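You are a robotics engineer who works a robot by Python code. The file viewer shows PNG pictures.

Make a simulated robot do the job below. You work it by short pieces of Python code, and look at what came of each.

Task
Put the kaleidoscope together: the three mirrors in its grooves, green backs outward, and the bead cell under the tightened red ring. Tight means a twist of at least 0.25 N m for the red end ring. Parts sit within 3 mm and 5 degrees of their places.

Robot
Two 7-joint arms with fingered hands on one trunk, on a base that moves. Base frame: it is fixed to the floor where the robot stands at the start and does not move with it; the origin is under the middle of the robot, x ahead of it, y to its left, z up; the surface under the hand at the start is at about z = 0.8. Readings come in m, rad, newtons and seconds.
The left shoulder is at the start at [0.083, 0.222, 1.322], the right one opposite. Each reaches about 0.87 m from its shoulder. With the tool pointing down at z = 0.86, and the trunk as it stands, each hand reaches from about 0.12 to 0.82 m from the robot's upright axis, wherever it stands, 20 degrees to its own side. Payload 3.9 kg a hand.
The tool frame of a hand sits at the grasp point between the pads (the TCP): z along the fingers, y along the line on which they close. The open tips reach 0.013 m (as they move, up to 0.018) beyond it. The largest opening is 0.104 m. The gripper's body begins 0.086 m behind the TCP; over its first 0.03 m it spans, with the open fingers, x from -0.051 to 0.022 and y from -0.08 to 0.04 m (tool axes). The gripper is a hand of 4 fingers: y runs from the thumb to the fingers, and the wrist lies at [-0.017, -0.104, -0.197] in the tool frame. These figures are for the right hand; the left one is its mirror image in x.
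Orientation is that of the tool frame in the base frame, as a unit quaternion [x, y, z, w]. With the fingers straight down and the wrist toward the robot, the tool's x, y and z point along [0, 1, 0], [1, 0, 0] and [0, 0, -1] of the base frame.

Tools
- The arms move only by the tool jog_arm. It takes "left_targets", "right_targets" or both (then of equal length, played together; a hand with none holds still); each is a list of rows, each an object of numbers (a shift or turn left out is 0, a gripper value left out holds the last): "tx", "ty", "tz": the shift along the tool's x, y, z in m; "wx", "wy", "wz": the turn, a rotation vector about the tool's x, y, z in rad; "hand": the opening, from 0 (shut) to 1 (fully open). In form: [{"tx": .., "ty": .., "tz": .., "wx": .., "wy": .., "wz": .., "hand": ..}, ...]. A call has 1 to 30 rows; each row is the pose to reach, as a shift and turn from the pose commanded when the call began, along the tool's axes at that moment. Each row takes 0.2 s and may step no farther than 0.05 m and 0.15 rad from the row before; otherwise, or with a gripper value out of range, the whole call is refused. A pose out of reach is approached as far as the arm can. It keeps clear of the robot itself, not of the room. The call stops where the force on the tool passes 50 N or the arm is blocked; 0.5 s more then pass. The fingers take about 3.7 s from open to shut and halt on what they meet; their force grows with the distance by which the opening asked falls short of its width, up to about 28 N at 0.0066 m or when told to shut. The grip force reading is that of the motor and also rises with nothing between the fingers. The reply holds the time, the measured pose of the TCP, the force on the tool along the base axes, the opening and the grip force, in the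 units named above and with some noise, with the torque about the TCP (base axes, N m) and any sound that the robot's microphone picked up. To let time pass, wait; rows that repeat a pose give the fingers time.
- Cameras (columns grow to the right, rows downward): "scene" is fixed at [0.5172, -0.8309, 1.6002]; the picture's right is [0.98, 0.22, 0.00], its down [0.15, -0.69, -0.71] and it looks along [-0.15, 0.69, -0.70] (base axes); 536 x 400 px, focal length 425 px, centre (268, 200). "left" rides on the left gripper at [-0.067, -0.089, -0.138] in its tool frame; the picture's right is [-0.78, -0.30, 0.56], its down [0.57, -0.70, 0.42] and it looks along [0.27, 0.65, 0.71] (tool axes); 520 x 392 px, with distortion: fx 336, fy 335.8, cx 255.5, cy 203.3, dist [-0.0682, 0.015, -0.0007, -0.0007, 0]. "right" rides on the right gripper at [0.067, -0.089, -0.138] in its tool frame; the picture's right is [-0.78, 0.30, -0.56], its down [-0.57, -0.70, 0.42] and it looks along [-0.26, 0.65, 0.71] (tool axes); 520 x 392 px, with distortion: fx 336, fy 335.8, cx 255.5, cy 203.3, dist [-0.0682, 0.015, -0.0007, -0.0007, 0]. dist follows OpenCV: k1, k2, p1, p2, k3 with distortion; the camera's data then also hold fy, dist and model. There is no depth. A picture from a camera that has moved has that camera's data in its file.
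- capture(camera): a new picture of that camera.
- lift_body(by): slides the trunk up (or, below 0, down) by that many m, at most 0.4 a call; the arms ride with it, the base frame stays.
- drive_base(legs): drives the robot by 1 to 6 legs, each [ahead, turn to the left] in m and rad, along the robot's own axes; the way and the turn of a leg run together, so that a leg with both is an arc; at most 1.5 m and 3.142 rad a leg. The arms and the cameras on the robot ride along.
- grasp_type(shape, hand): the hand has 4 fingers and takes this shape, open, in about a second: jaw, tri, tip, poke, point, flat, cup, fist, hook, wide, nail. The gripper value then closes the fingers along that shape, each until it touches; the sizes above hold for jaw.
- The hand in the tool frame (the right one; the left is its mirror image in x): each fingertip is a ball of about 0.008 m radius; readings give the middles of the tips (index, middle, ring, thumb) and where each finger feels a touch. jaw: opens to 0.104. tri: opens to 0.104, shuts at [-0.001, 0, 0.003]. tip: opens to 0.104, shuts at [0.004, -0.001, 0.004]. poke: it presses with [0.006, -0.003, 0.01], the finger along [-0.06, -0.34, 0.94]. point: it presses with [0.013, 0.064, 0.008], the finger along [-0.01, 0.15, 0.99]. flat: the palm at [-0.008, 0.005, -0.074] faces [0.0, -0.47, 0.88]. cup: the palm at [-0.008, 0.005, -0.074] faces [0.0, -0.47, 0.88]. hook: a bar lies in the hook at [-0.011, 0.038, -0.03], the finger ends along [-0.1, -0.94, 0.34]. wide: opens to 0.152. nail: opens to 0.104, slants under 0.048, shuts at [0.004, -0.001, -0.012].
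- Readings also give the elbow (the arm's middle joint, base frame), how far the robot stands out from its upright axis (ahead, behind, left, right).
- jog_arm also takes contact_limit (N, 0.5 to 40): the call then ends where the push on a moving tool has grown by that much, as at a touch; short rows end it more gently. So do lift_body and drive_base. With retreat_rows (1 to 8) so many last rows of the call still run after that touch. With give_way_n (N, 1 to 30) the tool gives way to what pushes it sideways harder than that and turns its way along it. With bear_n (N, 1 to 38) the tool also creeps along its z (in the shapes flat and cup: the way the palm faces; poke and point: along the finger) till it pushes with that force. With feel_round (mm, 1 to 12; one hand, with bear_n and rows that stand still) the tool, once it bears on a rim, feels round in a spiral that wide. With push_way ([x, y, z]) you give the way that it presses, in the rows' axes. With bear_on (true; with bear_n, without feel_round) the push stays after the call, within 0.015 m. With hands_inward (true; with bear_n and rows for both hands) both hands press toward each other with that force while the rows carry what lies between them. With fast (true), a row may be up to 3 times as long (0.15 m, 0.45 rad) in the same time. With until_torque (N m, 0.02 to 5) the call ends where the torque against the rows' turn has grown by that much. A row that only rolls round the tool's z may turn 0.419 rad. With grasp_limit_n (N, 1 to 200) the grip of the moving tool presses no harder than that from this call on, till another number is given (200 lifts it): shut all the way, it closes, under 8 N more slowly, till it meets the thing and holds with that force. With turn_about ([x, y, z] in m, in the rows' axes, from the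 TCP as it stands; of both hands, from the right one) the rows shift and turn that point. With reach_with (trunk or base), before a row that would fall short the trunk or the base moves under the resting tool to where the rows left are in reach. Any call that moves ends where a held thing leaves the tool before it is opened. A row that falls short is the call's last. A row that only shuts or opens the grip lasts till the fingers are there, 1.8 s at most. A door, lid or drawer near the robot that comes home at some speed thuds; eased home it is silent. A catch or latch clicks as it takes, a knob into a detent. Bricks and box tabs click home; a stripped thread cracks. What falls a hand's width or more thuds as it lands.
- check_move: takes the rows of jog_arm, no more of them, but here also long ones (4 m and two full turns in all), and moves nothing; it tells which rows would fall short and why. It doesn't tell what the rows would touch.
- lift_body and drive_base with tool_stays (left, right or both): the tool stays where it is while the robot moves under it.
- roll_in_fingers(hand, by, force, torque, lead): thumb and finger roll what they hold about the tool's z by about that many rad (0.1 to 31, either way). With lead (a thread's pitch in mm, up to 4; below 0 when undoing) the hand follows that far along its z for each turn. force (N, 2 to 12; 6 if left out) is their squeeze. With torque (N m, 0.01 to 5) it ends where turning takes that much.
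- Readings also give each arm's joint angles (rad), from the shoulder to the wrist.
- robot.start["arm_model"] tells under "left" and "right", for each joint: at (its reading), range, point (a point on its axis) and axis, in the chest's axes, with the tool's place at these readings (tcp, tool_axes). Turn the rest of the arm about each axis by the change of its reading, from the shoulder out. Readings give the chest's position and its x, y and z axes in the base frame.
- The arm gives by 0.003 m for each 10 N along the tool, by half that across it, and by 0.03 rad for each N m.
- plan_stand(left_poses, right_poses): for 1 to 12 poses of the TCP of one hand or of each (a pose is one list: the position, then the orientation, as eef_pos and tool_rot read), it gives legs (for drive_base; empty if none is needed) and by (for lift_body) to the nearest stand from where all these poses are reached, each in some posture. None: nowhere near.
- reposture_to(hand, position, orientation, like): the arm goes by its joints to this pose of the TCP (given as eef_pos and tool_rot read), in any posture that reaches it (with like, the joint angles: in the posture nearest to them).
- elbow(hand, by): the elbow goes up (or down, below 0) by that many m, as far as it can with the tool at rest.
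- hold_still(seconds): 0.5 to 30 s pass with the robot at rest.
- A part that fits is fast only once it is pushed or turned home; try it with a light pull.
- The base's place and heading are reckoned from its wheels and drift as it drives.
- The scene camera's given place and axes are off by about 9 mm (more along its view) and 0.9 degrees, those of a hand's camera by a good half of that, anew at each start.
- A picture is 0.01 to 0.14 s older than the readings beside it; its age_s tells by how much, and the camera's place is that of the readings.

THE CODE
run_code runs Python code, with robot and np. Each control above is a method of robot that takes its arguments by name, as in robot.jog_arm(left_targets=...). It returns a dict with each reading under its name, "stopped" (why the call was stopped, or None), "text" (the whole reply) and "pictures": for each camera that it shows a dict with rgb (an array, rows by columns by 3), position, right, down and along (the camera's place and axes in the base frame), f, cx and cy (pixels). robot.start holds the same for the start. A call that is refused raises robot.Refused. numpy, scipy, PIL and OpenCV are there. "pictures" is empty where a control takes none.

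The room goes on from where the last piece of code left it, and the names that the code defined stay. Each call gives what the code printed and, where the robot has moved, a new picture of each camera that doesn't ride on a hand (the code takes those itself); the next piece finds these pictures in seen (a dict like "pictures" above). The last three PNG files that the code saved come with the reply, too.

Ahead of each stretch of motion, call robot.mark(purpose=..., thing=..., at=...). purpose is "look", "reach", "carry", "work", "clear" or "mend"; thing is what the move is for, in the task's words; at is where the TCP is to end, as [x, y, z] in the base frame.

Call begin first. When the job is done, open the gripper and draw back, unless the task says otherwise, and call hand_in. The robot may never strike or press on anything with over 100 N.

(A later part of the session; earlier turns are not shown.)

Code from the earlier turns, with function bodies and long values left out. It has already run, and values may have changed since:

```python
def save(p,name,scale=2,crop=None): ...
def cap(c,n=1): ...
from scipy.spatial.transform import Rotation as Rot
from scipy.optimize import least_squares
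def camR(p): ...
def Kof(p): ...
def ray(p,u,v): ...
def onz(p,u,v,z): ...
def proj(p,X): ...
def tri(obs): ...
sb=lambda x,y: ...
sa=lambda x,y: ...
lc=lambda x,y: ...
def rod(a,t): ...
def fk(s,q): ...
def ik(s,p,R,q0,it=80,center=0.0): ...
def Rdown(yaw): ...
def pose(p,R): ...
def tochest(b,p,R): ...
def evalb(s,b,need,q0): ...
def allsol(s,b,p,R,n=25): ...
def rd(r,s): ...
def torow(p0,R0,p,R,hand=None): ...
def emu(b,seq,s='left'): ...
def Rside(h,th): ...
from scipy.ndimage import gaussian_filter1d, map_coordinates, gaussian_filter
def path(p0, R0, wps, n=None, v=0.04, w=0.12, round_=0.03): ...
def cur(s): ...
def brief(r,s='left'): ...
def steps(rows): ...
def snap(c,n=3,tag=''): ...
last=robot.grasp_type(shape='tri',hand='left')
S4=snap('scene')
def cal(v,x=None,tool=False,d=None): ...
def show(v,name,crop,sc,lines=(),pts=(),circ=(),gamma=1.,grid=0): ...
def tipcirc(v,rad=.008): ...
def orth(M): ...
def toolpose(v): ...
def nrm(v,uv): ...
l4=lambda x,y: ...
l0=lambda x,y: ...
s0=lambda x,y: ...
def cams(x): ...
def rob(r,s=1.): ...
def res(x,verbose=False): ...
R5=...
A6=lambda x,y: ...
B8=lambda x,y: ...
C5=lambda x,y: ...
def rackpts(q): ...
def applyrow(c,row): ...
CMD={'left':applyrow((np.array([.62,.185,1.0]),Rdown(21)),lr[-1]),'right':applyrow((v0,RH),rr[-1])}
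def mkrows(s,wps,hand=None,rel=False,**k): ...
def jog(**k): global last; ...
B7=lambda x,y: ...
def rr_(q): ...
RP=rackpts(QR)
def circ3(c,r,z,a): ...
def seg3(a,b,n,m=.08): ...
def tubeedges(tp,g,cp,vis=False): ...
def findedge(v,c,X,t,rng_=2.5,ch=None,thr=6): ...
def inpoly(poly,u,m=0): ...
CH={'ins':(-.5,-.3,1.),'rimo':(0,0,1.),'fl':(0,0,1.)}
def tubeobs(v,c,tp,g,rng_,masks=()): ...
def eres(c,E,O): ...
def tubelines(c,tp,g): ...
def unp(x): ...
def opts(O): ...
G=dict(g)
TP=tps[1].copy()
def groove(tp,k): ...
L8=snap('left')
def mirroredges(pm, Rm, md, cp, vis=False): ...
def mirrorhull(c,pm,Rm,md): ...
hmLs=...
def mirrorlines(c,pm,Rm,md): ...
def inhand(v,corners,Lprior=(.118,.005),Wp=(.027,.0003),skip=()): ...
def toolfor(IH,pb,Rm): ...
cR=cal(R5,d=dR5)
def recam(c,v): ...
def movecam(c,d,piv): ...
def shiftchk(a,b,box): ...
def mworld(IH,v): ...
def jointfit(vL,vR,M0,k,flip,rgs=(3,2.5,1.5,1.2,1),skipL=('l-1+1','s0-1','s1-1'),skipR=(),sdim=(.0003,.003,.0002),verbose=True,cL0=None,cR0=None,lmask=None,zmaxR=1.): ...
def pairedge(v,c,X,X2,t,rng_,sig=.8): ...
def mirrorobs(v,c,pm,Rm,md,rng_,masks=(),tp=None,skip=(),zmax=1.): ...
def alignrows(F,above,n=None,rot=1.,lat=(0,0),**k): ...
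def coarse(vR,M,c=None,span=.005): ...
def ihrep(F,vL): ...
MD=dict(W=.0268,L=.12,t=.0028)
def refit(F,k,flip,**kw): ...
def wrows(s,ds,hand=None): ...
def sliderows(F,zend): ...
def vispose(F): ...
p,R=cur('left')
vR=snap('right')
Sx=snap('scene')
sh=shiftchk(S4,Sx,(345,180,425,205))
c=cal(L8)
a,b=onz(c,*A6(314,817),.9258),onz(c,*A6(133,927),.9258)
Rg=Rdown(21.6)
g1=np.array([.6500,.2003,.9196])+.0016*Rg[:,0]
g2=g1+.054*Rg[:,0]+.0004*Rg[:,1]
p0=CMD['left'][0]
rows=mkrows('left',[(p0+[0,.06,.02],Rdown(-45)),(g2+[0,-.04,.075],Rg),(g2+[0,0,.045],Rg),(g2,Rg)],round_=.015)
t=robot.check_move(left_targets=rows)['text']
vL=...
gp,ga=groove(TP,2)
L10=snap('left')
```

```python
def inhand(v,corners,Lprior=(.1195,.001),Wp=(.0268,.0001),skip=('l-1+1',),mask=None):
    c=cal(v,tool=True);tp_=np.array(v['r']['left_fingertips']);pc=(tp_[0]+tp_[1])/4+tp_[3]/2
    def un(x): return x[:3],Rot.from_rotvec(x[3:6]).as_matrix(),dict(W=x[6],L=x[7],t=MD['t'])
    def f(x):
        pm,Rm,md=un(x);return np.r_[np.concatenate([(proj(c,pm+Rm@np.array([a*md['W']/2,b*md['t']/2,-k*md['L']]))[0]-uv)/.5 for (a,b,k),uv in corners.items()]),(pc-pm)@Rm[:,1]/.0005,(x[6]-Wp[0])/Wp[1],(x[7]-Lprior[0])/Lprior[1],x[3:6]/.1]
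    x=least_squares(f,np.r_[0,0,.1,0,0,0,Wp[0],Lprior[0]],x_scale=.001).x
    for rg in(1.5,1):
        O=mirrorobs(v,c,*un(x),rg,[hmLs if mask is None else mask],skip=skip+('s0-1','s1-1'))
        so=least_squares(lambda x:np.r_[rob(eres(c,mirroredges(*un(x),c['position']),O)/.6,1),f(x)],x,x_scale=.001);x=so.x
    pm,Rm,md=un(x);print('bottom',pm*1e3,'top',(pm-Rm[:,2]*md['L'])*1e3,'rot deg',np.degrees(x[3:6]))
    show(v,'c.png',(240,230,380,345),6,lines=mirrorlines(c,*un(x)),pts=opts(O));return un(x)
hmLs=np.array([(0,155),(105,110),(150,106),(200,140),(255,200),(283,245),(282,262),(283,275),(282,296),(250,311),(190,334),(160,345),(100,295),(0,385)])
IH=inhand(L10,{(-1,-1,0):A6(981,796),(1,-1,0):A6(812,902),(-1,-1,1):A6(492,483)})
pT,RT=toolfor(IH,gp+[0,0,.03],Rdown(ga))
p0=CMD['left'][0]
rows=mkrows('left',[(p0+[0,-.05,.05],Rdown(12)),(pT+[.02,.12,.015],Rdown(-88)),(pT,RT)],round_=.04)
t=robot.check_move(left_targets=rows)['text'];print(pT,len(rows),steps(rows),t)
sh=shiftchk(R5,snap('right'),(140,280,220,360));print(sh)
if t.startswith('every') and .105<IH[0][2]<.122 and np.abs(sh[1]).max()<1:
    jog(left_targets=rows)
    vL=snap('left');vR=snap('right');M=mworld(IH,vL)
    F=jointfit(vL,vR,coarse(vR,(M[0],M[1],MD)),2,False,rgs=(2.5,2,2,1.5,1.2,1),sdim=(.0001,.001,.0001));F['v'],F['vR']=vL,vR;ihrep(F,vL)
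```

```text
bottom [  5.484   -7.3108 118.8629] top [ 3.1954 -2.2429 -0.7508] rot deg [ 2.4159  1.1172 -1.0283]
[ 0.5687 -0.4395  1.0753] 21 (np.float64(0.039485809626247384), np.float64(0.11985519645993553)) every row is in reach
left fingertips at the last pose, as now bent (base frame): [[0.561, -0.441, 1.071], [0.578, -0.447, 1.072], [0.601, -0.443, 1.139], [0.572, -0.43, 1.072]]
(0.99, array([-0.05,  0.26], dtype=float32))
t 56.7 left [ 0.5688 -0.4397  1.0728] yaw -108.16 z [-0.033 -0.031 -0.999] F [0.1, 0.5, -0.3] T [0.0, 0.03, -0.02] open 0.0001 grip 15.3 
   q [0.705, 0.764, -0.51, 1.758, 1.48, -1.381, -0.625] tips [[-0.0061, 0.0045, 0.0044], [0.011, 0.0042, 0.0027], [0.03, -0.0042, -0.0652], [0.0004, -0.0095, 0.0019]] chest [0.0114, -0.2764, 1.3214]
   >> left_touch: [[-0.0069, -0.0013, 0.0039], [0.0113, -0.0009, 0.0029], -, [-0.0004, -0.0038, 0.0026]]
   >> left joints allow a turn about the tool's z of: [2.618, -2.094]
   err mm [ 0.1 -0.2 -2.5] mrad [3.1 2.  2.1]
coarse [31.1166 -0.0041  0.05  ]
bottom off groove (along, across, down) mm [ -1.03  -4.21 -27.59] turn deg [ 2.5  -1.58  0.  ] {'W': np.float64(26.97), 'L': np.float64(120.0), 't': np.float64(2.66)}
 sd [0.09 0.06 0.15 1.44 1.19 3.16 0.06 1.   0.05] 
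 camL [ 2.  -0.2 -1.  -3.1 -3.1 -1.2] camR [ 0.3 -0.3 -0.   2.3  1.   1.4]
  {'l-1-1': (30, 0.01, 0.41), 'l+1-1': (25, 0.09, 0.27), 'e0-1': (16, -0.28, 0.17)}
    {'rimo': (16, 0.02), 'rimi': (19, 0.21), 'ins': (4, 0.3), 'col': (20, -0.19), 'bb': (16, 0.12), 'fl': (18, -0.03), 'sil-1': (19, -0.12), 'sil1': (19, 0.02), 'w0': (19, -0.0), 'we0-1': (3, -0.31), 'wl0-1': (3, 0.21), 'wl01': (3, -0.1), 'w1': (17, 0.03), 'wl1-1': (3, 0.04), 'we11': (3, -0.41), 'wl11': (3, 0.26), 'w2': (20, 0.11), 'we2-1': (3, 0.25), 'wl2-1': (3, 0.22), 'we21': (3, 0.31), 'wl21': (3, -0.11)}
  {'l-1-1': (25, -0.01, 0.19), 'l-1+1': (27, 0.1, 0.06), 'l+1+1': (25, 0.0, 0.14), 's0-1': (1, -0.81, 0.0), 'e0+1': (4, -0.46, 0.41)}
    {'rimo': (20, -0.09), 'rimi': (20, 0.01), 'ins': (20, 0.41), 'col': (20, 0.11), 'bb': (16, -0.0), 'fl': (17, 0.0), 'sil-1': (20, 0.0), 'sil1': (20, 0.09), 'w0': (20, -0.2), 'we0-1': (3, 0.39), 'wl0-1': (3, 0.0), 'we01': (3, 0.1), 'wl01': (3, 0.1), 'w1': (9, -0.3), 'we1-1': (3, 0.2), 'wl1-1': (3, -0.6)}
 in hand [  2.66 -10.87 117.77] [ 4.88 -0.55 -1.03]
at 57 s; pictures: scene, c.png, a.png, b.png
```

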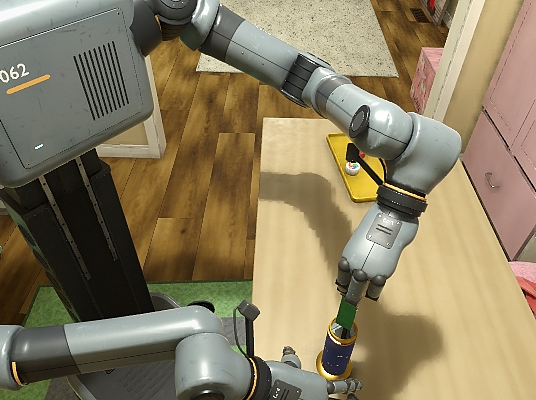

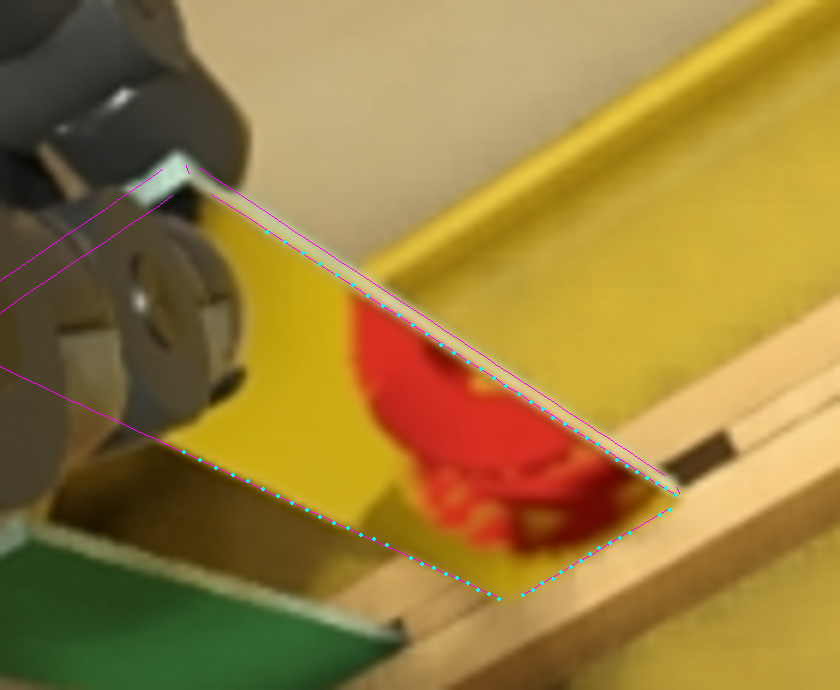

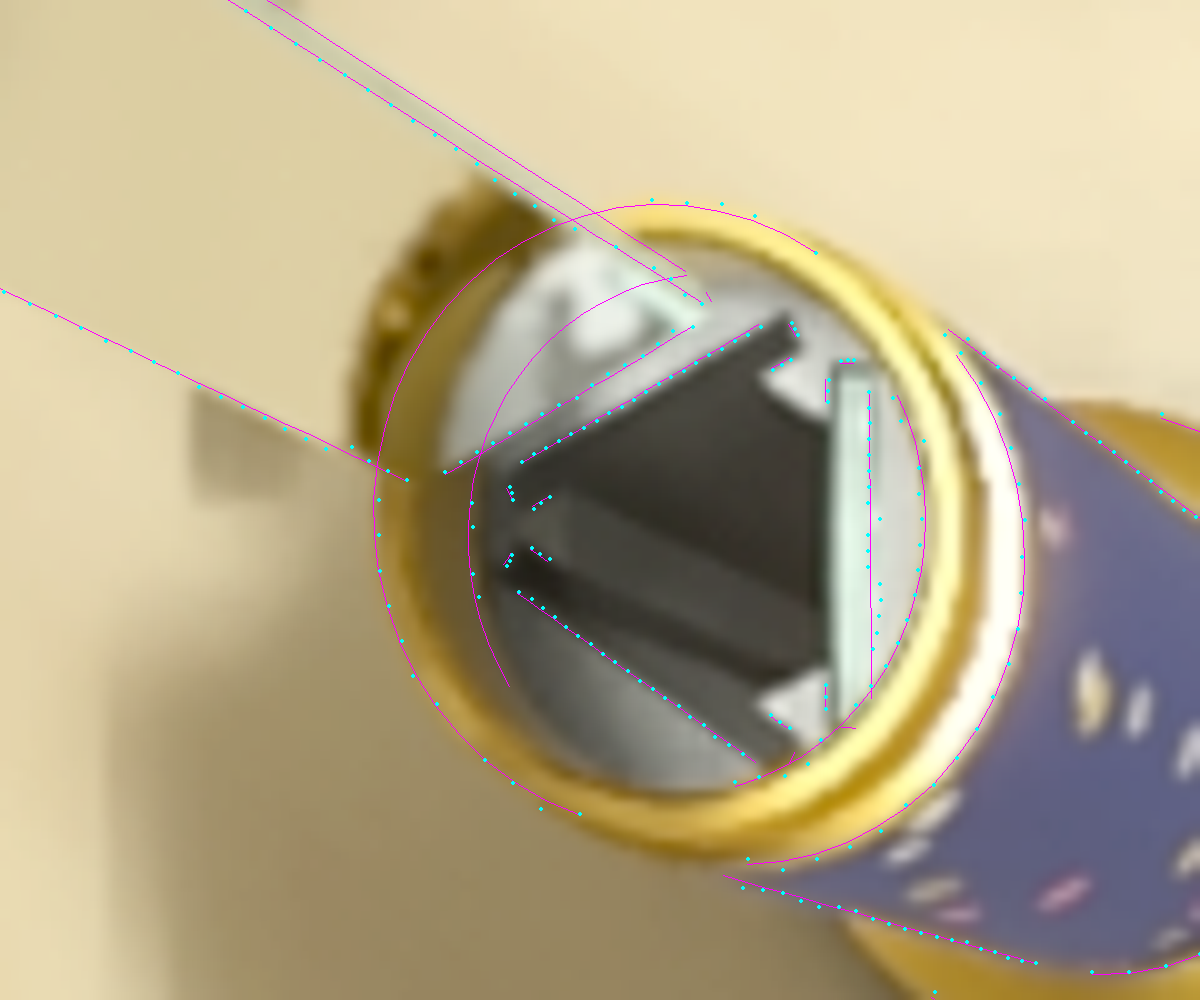

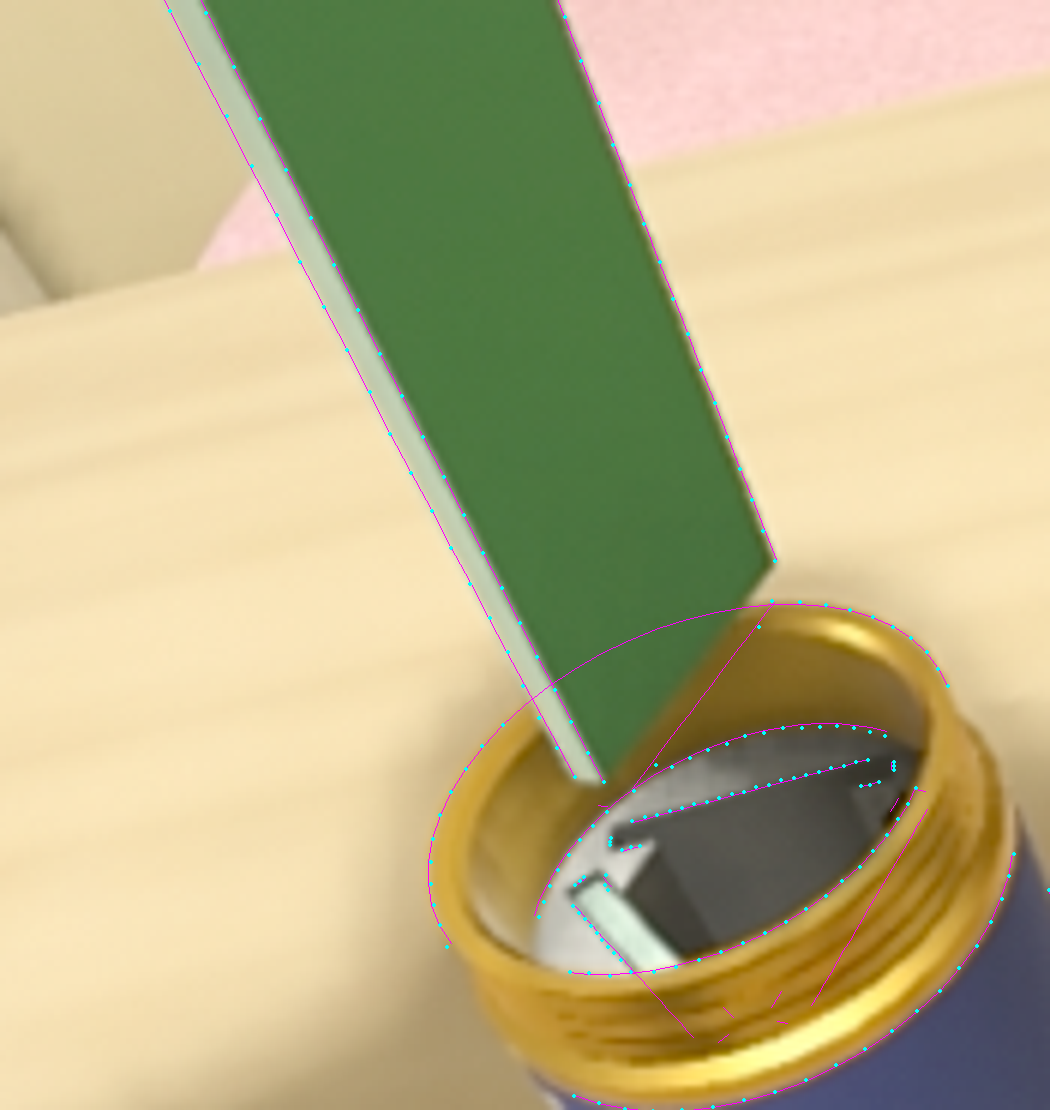

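```python
M0=(F['M'][0]+[0,0,.0028]+F['Rg'][:,:2]@np.array([-.0008,-.001]),F['M'][1],MD)
F=jointfit(vL,vR,coarse(vR,M0),2,False,rgs=(2.5,2,2,1.5,1.2,1),sdim=(.0001,.001,.0001));F['v'],F['vR']=vL,vR;ihrep(F,vL)
im=vL['rgb'].astype(float);im=np.clip((im-gaussian_filter(im,(6,6,0)))*2+im*.6+30,0,255).astype(np.uint8)
show(dict(rgb=im),'c.png',(255,245,385,360),9)
```

```text
coarse [31.1751  0.001  -0.005 ]
bottom off groove (along, across, down) mm [ -0.77  -4.53 -29.86] turn deg [ 2.56 -1.55  0.71] {'W': np.float64(26.79), 'L': np.float64(120.0), 't': np.float64(2.69)}
 sd [0.08 0.06 0.09 1.41 1.16 3.07 0.06 1.   0.05] 
 camL [ 2.5 -1.1 -2.6  2.8  0.3 -0.7] camR [ 0.2 -0.3 -0.   1.8  0.3  0.5]
  {'l-1-1': (31, 0.01, 0.36), 'l+1-1': (25, -0.01, 0.31), 'e0-1': (16, 0.03, 0.15)}
    {'rimo': (18, -0.01), 'rimi': (20, -0.39), 'ins': (6, 0.19), 'col': (20, 0.46), 'bb': (16, -0.0), 'fl': (18, -0.11), 'sil-1': (19, -0.0), 'sil1': (19, -0.1), 'w0': (19, -0.01), 'we0-1': (3, 0.01), 'wl0-1': (3, 0.2), 'wl01': (3, 0.01), 'w1': (17, 0.61), 'wl1-1': (3, -0.88), 'we11': (3, -0.4), 'wl11': (3, -0.31), 'w2': (20, -0.01), 'we2-1': (3, -0.21), 'wl2-1': (3, -0.0), 'we21': (3, 0.09), 'wl21': (3, 0.11)}
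  {'l-1-1': (25, -0.01, 0.13), 'l-1+1': (26, 0.02, 0.07), 'l+1+1': (24, -0.0, 0.07), 's0-1': (3, 0.01, 0.0), 'e0+1': (16, -0.05, 0.17)}
    {'rimo': (20, -0.01), 'rimi': (20, 0.0), 'ins': (24, 0.39), 'col': (20, 0.1), 'bb': (16, 0.0), 'fl': (17, 0.0), 'sil-1': (20, -0.0), 'sil1': (20, 0.0), 'w0': (20, -0.16), 'we0-1': (3, 0.31), 'wl0-1': (3, 0.1), 'we01': (3, 0.1), 'wl01': (3, 0.11), 'w1': (9, -0.4), 'we1-1': (3, 0.31), 'wl1-1': (3, 0.61)}
 in hand [  2.04 -11.88 113.84] [ 4.69 -0.24 -0.29]
at 57 s; pictures: a.png, b.png, c.png
```

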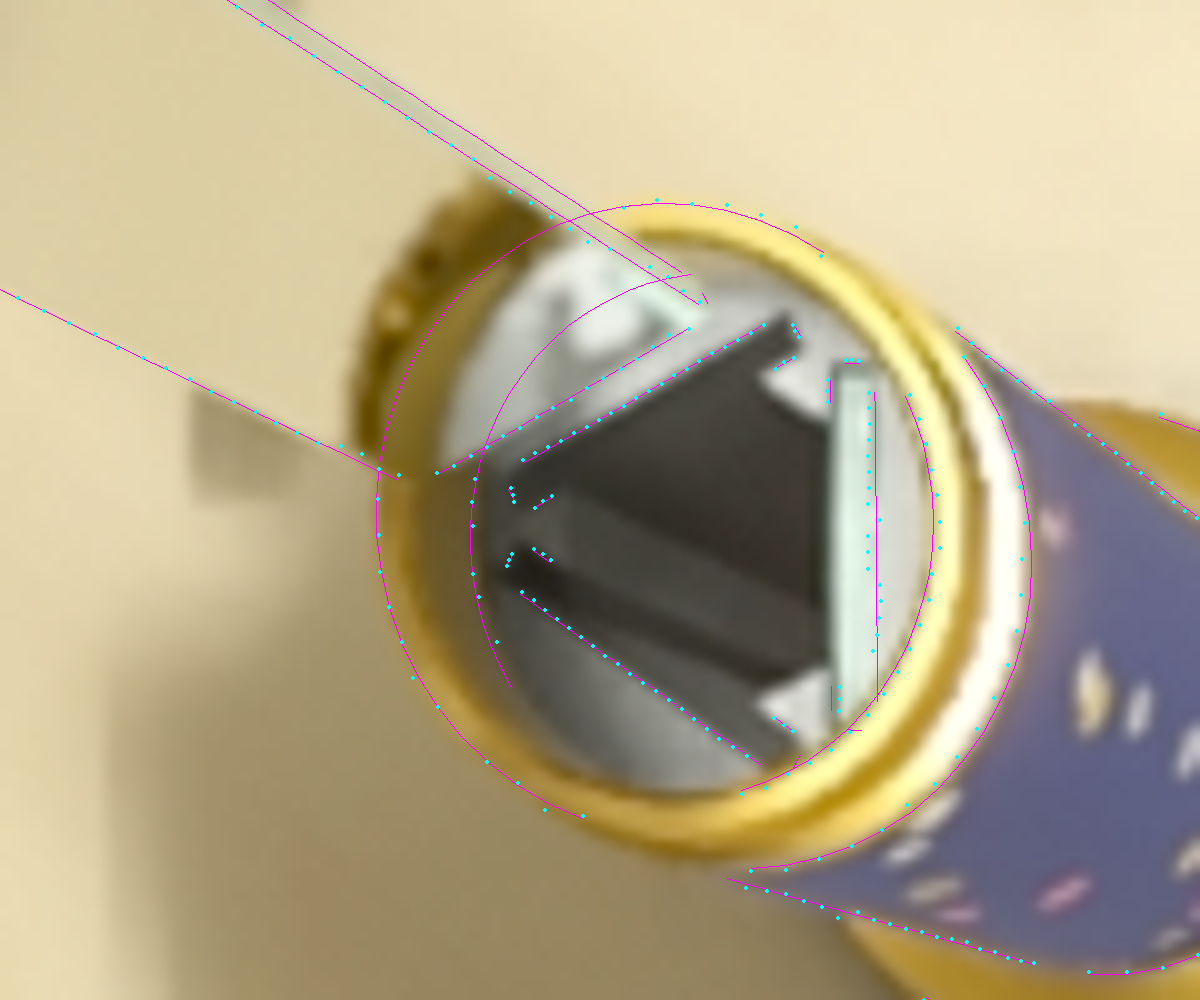

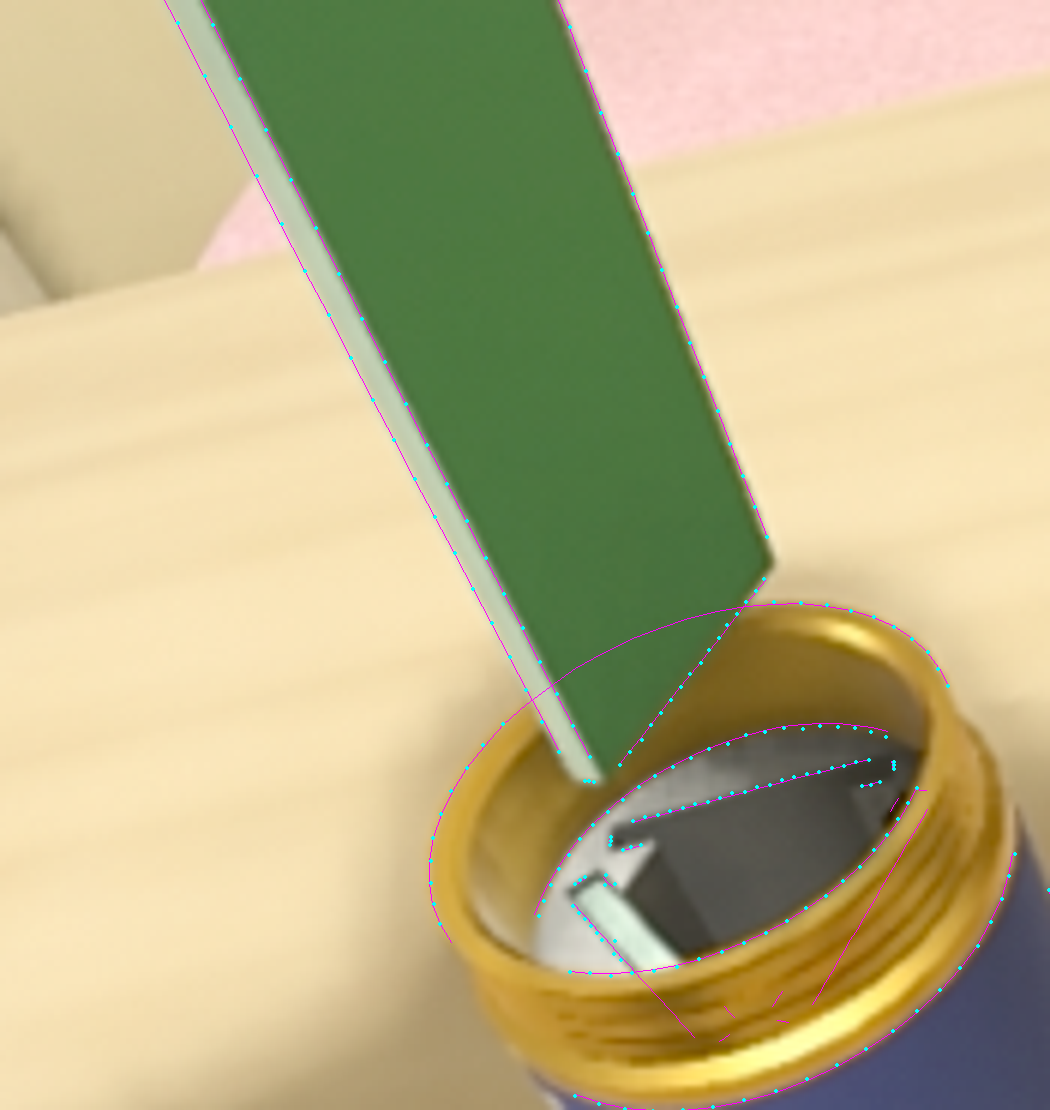

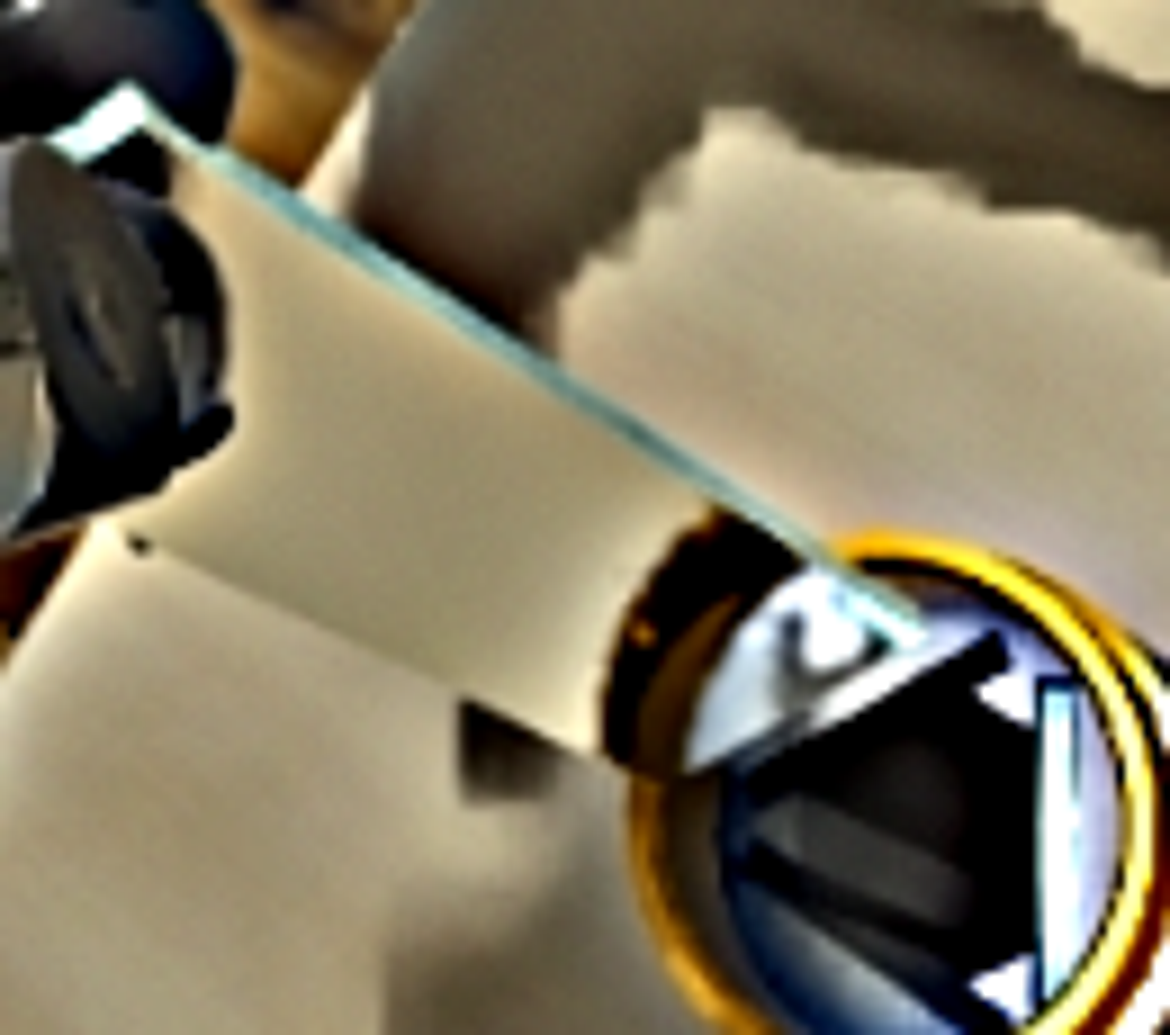

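```python
FILLED=[1]
def tubeobs(v,c,tp,g,rng_,masks=()):
    E,V=tubeedges(tp,g,c['position'],True);O={}
    for k,(X,t) in E.items():
        if k[0]=='w' and int(k.lstrip('wel')[0]) in FILLED:continue
        u,n,ok=findedge(v,c,X,t,rng_,CH.get(k));ok&=V[k]
        for m in masks: ok&=~inpoly(m,u,2)
        O[k]=(u,n,ok)
    return O
F=jointfit(vL,vR,F['M'],2,False,rgs=(2,2,1.5,1.2,1),sdim=(.0001,.001,.0001),verbose=False);F['v'],F['vR']=vL,vR;ihrep(F,vL)
jog(left_targets=alignrows(F,.005,n=5))
F=refit(F,2,False,skipL=('l-1+1','s0-1','s1-1'),verbose=True)
```

```text
bottom off groove (along, across, down) mm [ -0.67  -4.67 -29.74] turn deg [ 2.71 -1.38  0.52] {'W': np.float64(26.87), 'L': np.float64(120.0), 't': np.float64(2.66)}
 in hand [  2.71 -11.42 115.43] [ 5.04 -0.24 -0.36]
t 57.9 left [ 0.5669 -0.4377  1.0487] yaw -107.86 z [-0.021 -0.082 -0.996] F [0.8, 0.1, 0.1] T [0.02, 0.01, 0.01] open 0.0001 grip 14.5 
   q [0.632, 0.763, -0.501, 1.777, 1.459, -1.309, -0.675] tips [[-0.0061, 0.0045, 0.0044], [0.011, 0.0042, 0.0027], [0.03, -0.0042, -0.0652], [0.0004, -0.0095, 0.0019]] chest [0.0114, -0.2763, 1.3214]
   >> left_touch: [[-0.0064, -0.0016, 0.0034], [0.0111, -0.0012, 0.0027], -, [0.0005, -0.0048, 0.0027]]
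   >> left joints allow a turn about the tool's z of: [2.618, -2.269]
   err mm [-0.1  0.4 -1.9] mrad [ 4.9 -1.2  0. ]
rigid prediction [-0.01 -0.82 -5.55]
coarse [33.2969 -0.0008 -0.    ]
bottom off groove (along, across, down) mm [-0.23 -1.53 -6.04] turn deg [0.17 0.06 0.4 ] {'W': np.float64(26.8), 'L': np.float64(120.01), 't': np.float64(2.8)}
 sd [0.1  0.06 0.17 1.49 1.33 3.42 0.07 1.   0.1 ] 
 camL [ 2.   0.5 -0.1 -4.4 -1.4  0.4] camR [ 0.  -0.3  0.2  1.4 -0.5  0.2]
  {'l-1-1': (22, 0.12, 0.46), 'l+1-1': (25, -0.04, 0.2), 'e0-1': (16, -0.01, 0.11)}
    {'rimo': (17, 0.05), 'rimi': (20, 0.1), 'ins': (2, 0.08), 'col': (20, 0.16), 'bb': (16, -0.0), 'fl': (14, -0.09), 'sil-1': (20, -0.1), 'sil1': (19, 0.08), 'w0': (11, -0.2), 'we0-1': (3, -0.23), 'wl0-1': (3, 0.31), 'wl01': (2, -0.04), 'we2-1': (3, 0.39), 'wl21': (2, -0.48)}
  {'l-1+1': (32, -0.01, 0.16), 'l+1+1': (30, -0.04, 0.11), 'e0+1': (4, -0.0, 0.14)}
    {'rimo': (14, 0.09), 'rimi': (15, -0.02), 'ins': (8, 0.33), 'col': (20, 0.09), 'bb': (16, -0.04), 'fl': (16, 0.02), 'sil-1': (20, -0.06), 'sil1': (20, 0.06), 'we01': (3, -0.04), 'wl01': (2, 0.25)}
 in hand [  2.89 -11.39 115.92] [ 5.21 -0.38 -0.15]
at 58 s; pictures: scene, a.png, b.png
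```

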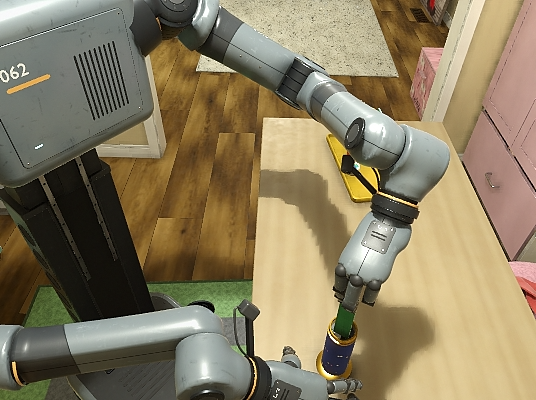

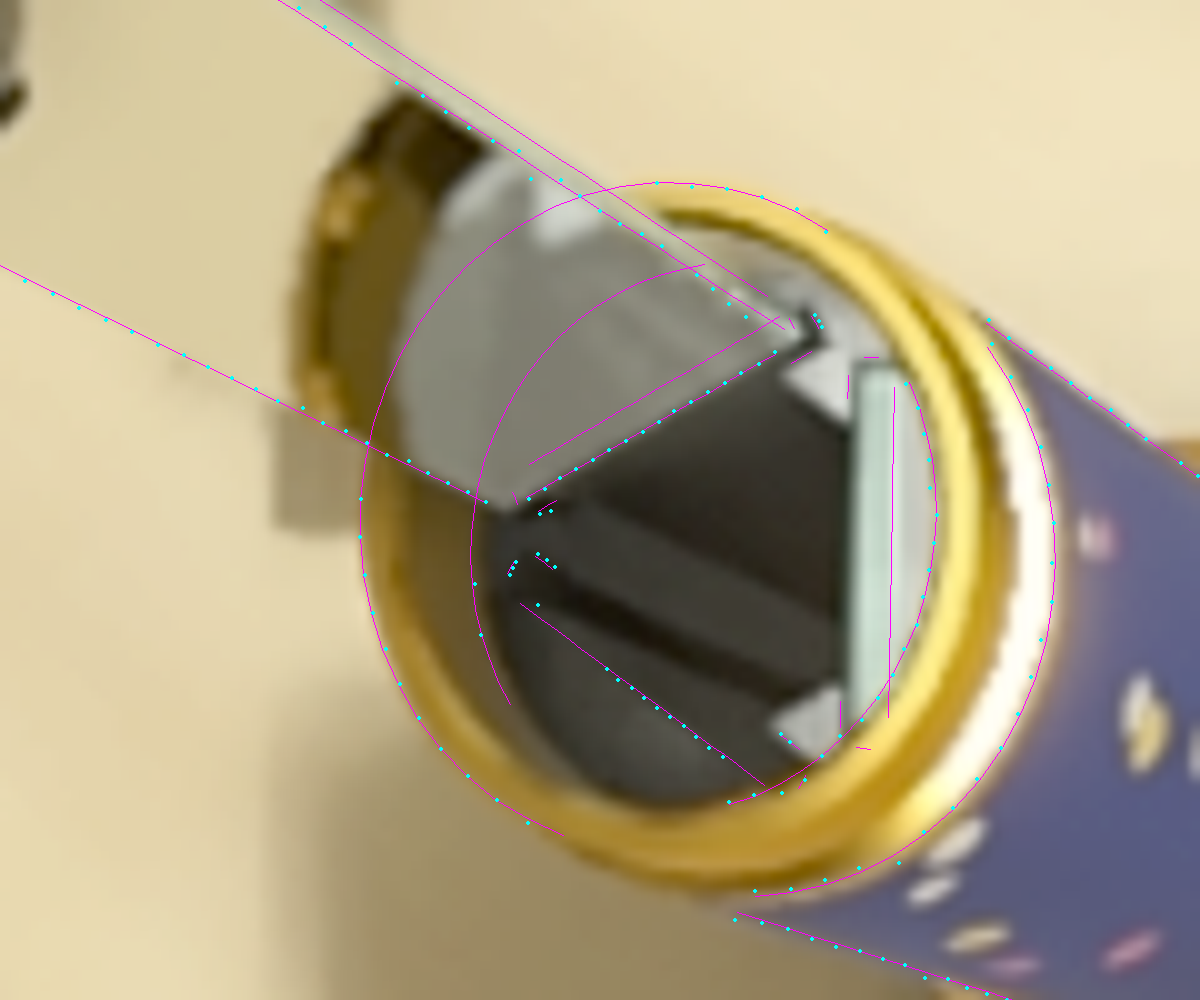

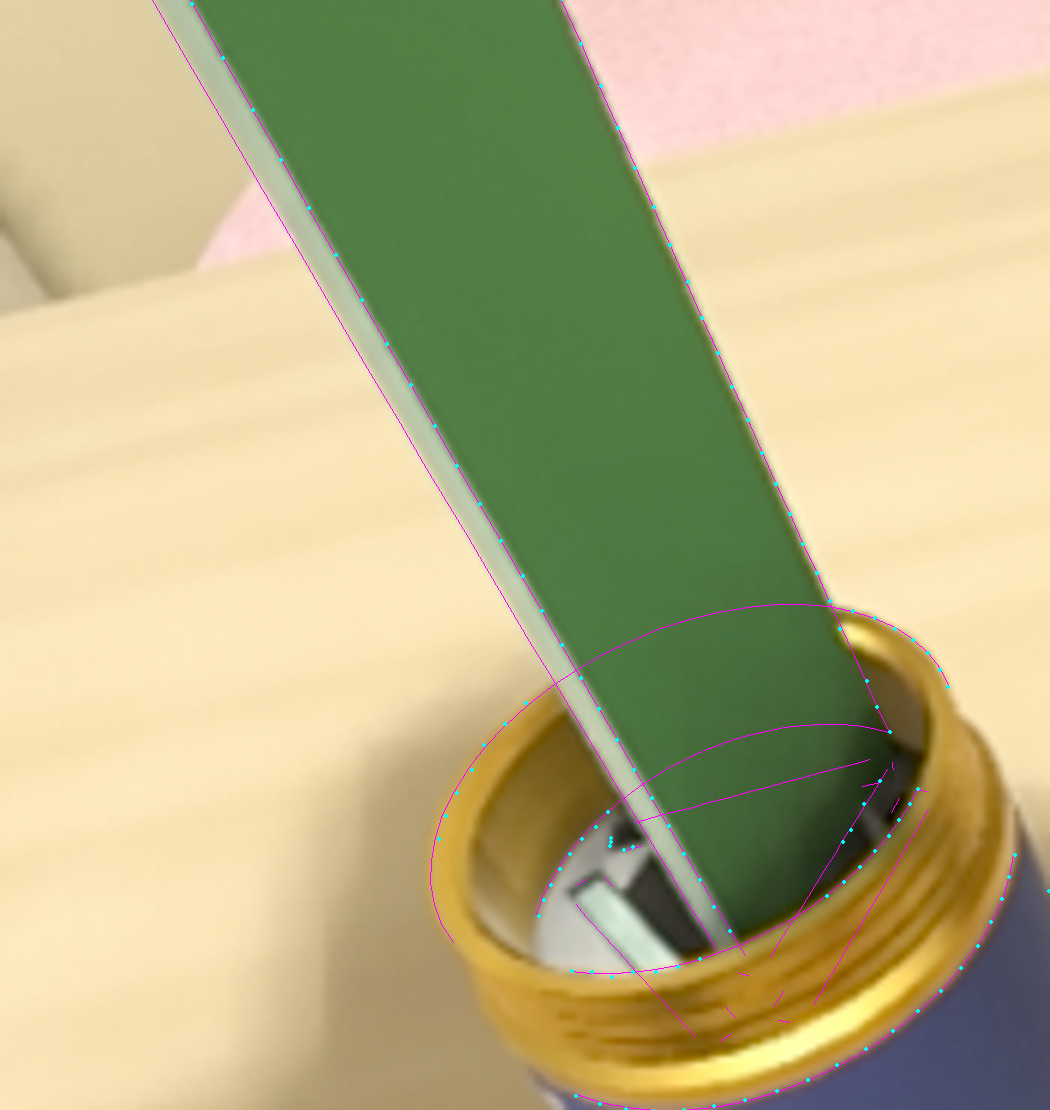

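```python
jog(left_targets=alignrows(F,.0018,n=2,rot=0))
F=refit(F,2,False,skipL=('l-1+1','s0-1','s1-1'),verbose=True)
```

```text
t 58.6 left [ 0.566  -0.4396  1.0458] yaw -107.86 z [-0.023 -0.079 -0.997] F [0.0, -0.3, -0.8] T [-0.01, 0.0, 0.01] open 0.0001 grip 15.2 
   q [0.63, 0.759, -0.506, 1.772, 1.454, -1.304, -0.677] tips [[-0.0061, 0.0045, 0.0044], [0.011, 0.0042, 0.0027], [0.03, -0.0042, -0.0652], [0.0004, -0.0095, 0.0019]] chest [0.0114, -0.2764, 1.3214]
   >> left_touch: [[-0.0067, -0.001, 0.0039], [0.0106, -0.0012, 0.0034], -, [-0.0007, -0.0036, 0.0028]]
   >> left joints allow a turn about the tool's z of: [2.618, -2.269]
   err mm [-0.8  0.1 -0.6] mrad [ 7.2  0.5 -0.1]
rigid prediction [-0.79  0.35 -3.13]
coarse [33.3968 -0.0005 -0.    ]
bottom off groove (along, across, down) mm [-1.27  0.71 -5.48] turn deg [ 0.31  0.12 -0.34] {'W': np.float64(26.82), 'L': np.float64(120.0), 't': np.float64(2.8)}
 sd [0.13 0.1  0.43 2.24 1.97 3.75 0.08 1.   0.1 ] 
 camL [-0.3  0.6  1.6 -1.8 -0.7  0.3] camR [ 0.1 -0.3  0.2  1.4 -0.4  0.1]
  {'l-1-1': (21, -0.05, 0.41), 'l+1-1': (9, -0.09, 0.36), 'e0-1': (16, 0.01, 0.13)}
    {'rimo': (7, 0.05), 'rimi': (14, -0.02), 'ins': (1, 0.59), 'col': (14, 0.21), 'bb': (11, -0.01), 'fl': (3, -0.46), 'sil-1': (2, -0.43), 'sil1': (3, -0.18), 'w0': (3, -0.01), 'we0-1': (1, -0.03), 'wl0-1': (3, -0.11), 'wl01': (1, 0.21), 'we2-1': (2, 0.51), 'wl2-1': (3, 0.34), 'wl21': (1, -0.13)}
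  {'l-1+1': (30, -0.0, 0.12), 'l+1+1': (30, 0.0, 0.13)}
    {'rimo': (15, 0.04), 'rimi': (10, -0.02), 'ins': (9, 0.33), 'col': (20, 0.06), 'bb': (16, -0.0), 'fl': (16, 0.09), 'sil-1': (20, -0.07), 'sil1': (20, 0.09), 'w0': (1, -0.3), 'we01': (3, -0.06), 'wl01': (3, 0.2)}
 in hand [  4.64 -11.63 115.26] [ 5.13 -0.07 -0.89]
at 59 s; pictures: scene, a.png, b.png
```

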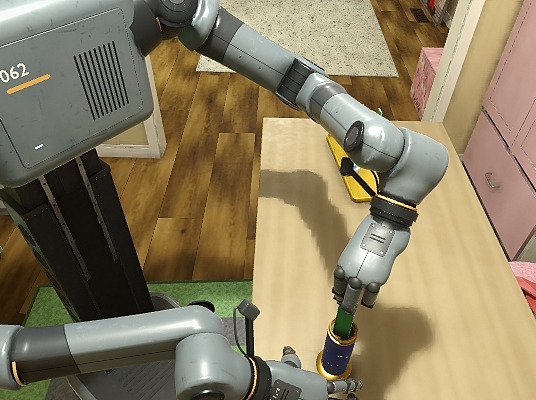

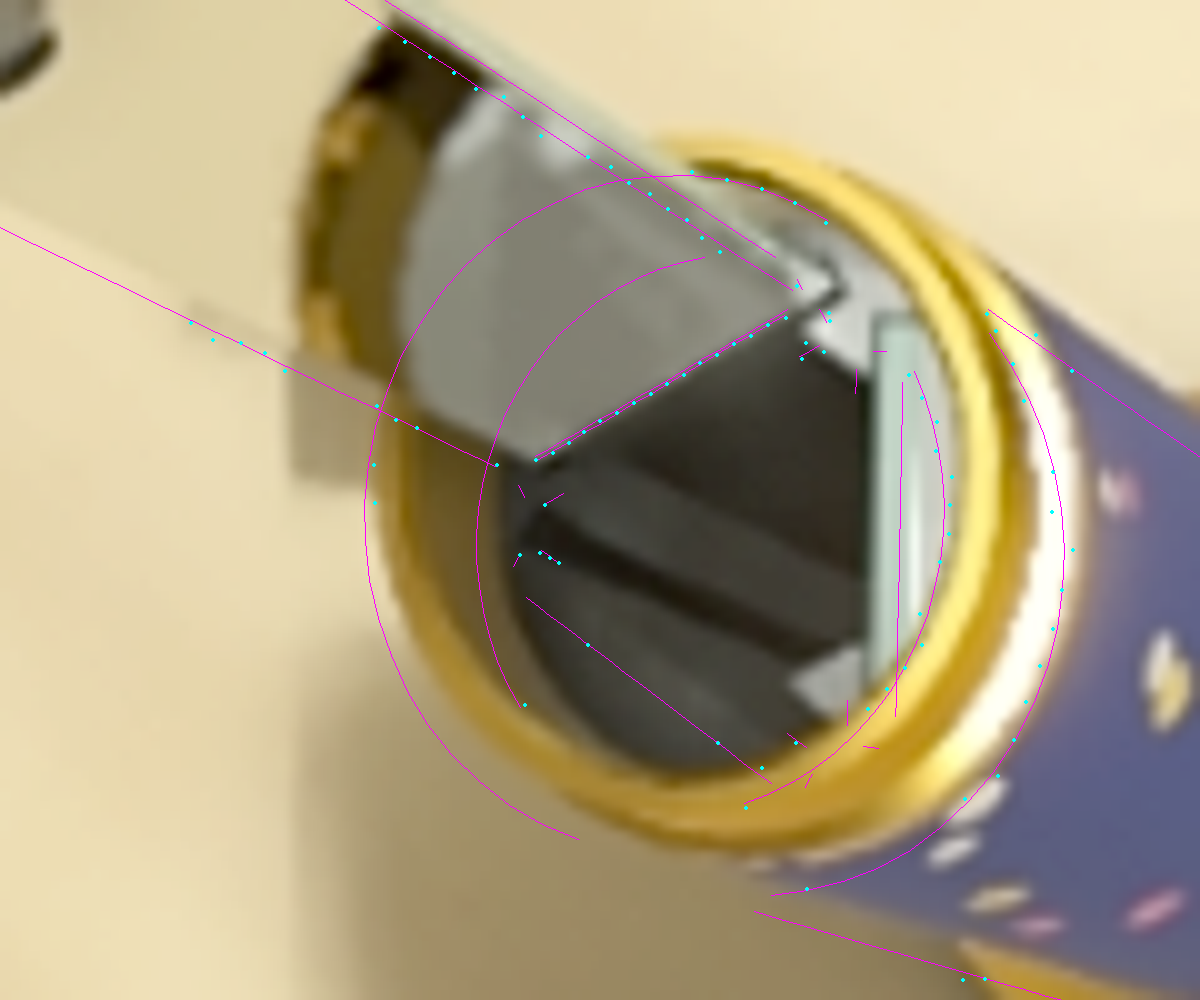

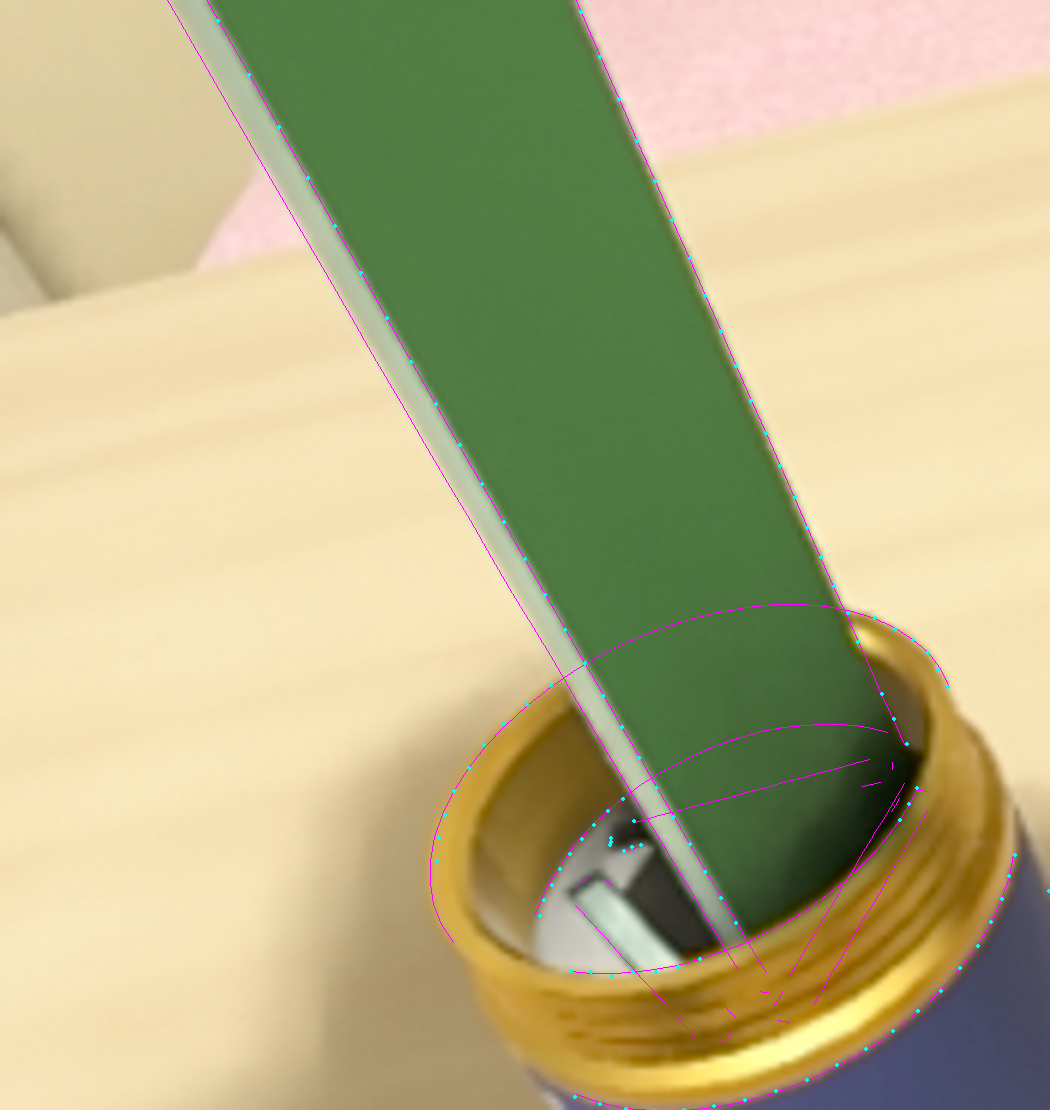

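```python
def coarseL(v,c,masks=(),span=9):
    im=gaussian_filter(v['rgb'].astype(float),(.8,.8,0));gx,gy=np.gradient(im,axis=1),np.gradient(im,axis=0)
    E=tubeedges(TP,G,c['position']);ks=['rimo','col','bb','fl','sil-1','sil1'];X=np.concatenate([E[k][0] for k in ks]);t=np.concatenate([E[k][1] for k in ks])
    u=proj(c,X);d=proj(c,X+1e-4*t)-u;d/=np.linalg.norm(d,axis=1)[:,None];ok=np.ones(len(u),bool)
    for m in masks:ok&=~inpoly(m,u,3)
    u,d=u[ok],d[ok];best=(-1,0,0);H,W=im.shape[:2]
    for a in np.arange(-span,span+.1,.5):
        for b in np.arange(-span,span+.1,.5):
            i=np.clip((u[:,1]+b).astype(int),0,H-1);j=np.clip((u[:,0]+a).astype(int),0,W-1)
            s=np.minimum(np.linalg.norm(-d[:,1:2]*gx[i,j]+d[:,0:1]*gy[i,j],axis=1),60).mean()
            if s>best[0]:best=(s,a,b)
    u0=proj(c,TP[:3]-[0,0,.03])[0];o,r=ray(c,u0[0]+best[1],u0[1]+best[2]);P_=TP[:3]-[0,0,.03];sh=o+r*np.linalg.norm(P_-o)-P_
    print('coarseL',np.round(best,1));return movecam(c,np.r_[-sh,0,0,0],TP[:3])
def ihget(F):
    c=F['cs'][0];ct=cal(F['v'],tool=True);Rw=camR(ct)@camR(c).T;return ct['position']+Rw@(F['M'][0]-c['position']),Rw@F['M'][1],MD
def fitnow(IH,k,flip,vs=None,**kw):
    vL,vR=vs or (snap('left'),snap('right'));ct=cal(vL,tool=True)
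    c=coarseL(vL,movecam(cal(vL),np.r_[.0015,0,-.001,0,0,0],TP[:3]),[hmLs,mirrorhull(ct,*IH)]);Rw=camR(c)@camR(ct).T
    M0=(c['position']+Rw@(IH[0]-ct['position']),Rw@IH[1],MD)
    kw.setdefault('sdim',(.0001,.001,.0001));kw.setdefault('rgs',(2.5,2,1.5,1.2,1))
    F=jointfit(vL,vR,coarse(vR,M0),k,flip,cL0=c,**kw);F['v']=vL;F['vR']=vR;ihrep(F,vL);return F
IH2=(np.array([2.89,-11.39,115.92])*1e-3,Rot.from_rotvec(np.radians([5.21,-.38,-.15])).as_matrix(),MD)
F=fitnow(IH2,2,False,vs=(F['v'],F['vR']))
```

```text
coarseL [38.5  1.  -1.5]
coarse [33.519  -0.0011 -0.005 ]
bottom off groove (along, across, down) mm [-0.26 -0.34 -3.61] turn deg [0.21 0.03 0.63] {'W': np.float64(26.71), 'L': np.float64(120.0), 't': np.float64(2.79)}
 sd [0.11 0.09 0.37 1.55 1.29 3.35 0.06 1.   0.1 ] 
 camL [ 0.2 -0.5 -1.1  2.3 -0.1  2.7] camR [ 0.1 -0.3  0.2  1.5 -0.4  0. ]
  {'l-1-1': (26, -0.05, 0.37), 'l+1-1': (24, -0.02, 0.18), 'e0-1': (16, -0.0, 0.14)}
    {'rimo': (18, -0.04), 'rimi': (20, -0.1), 'ins': (5, 0.09), 'col': (12, 0.06), 'bb': (16, -0.0), 'fl': (14, -0.05), 'sil-1': (20, 0.09), 'sil1': (20, -0.08), 'w0': (12, -0.14), 'we0-1': (3, 0.52), 'wl0-1': (3, 0.32), 'wl01': (2, -0.01), 'wl21': (2, -0.27)}
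  {'l-1+1': (31, 0.01, 0.09), 'l+1+1': (31, 0.01, 0.17)}
    {'rimo': (15, 0.07), 'rimi': (7, 0.01), 'ins': (9, 0.33), 'col': (20, 0.08), 'bb': (16, -0.01), 'fl': (16, 0.09), 'sil-1': (20, -0.08), 'sil1': (20, 0.06), 'w0': (1, -0.3), 'we01': (3, -0.06), 'wl01': (3, 0.2)}
 in hand [  2.16 -12.18 113.42] [ 4.81 -0.11  0.22]
at 59 s; pictures: a.png, b.png
```

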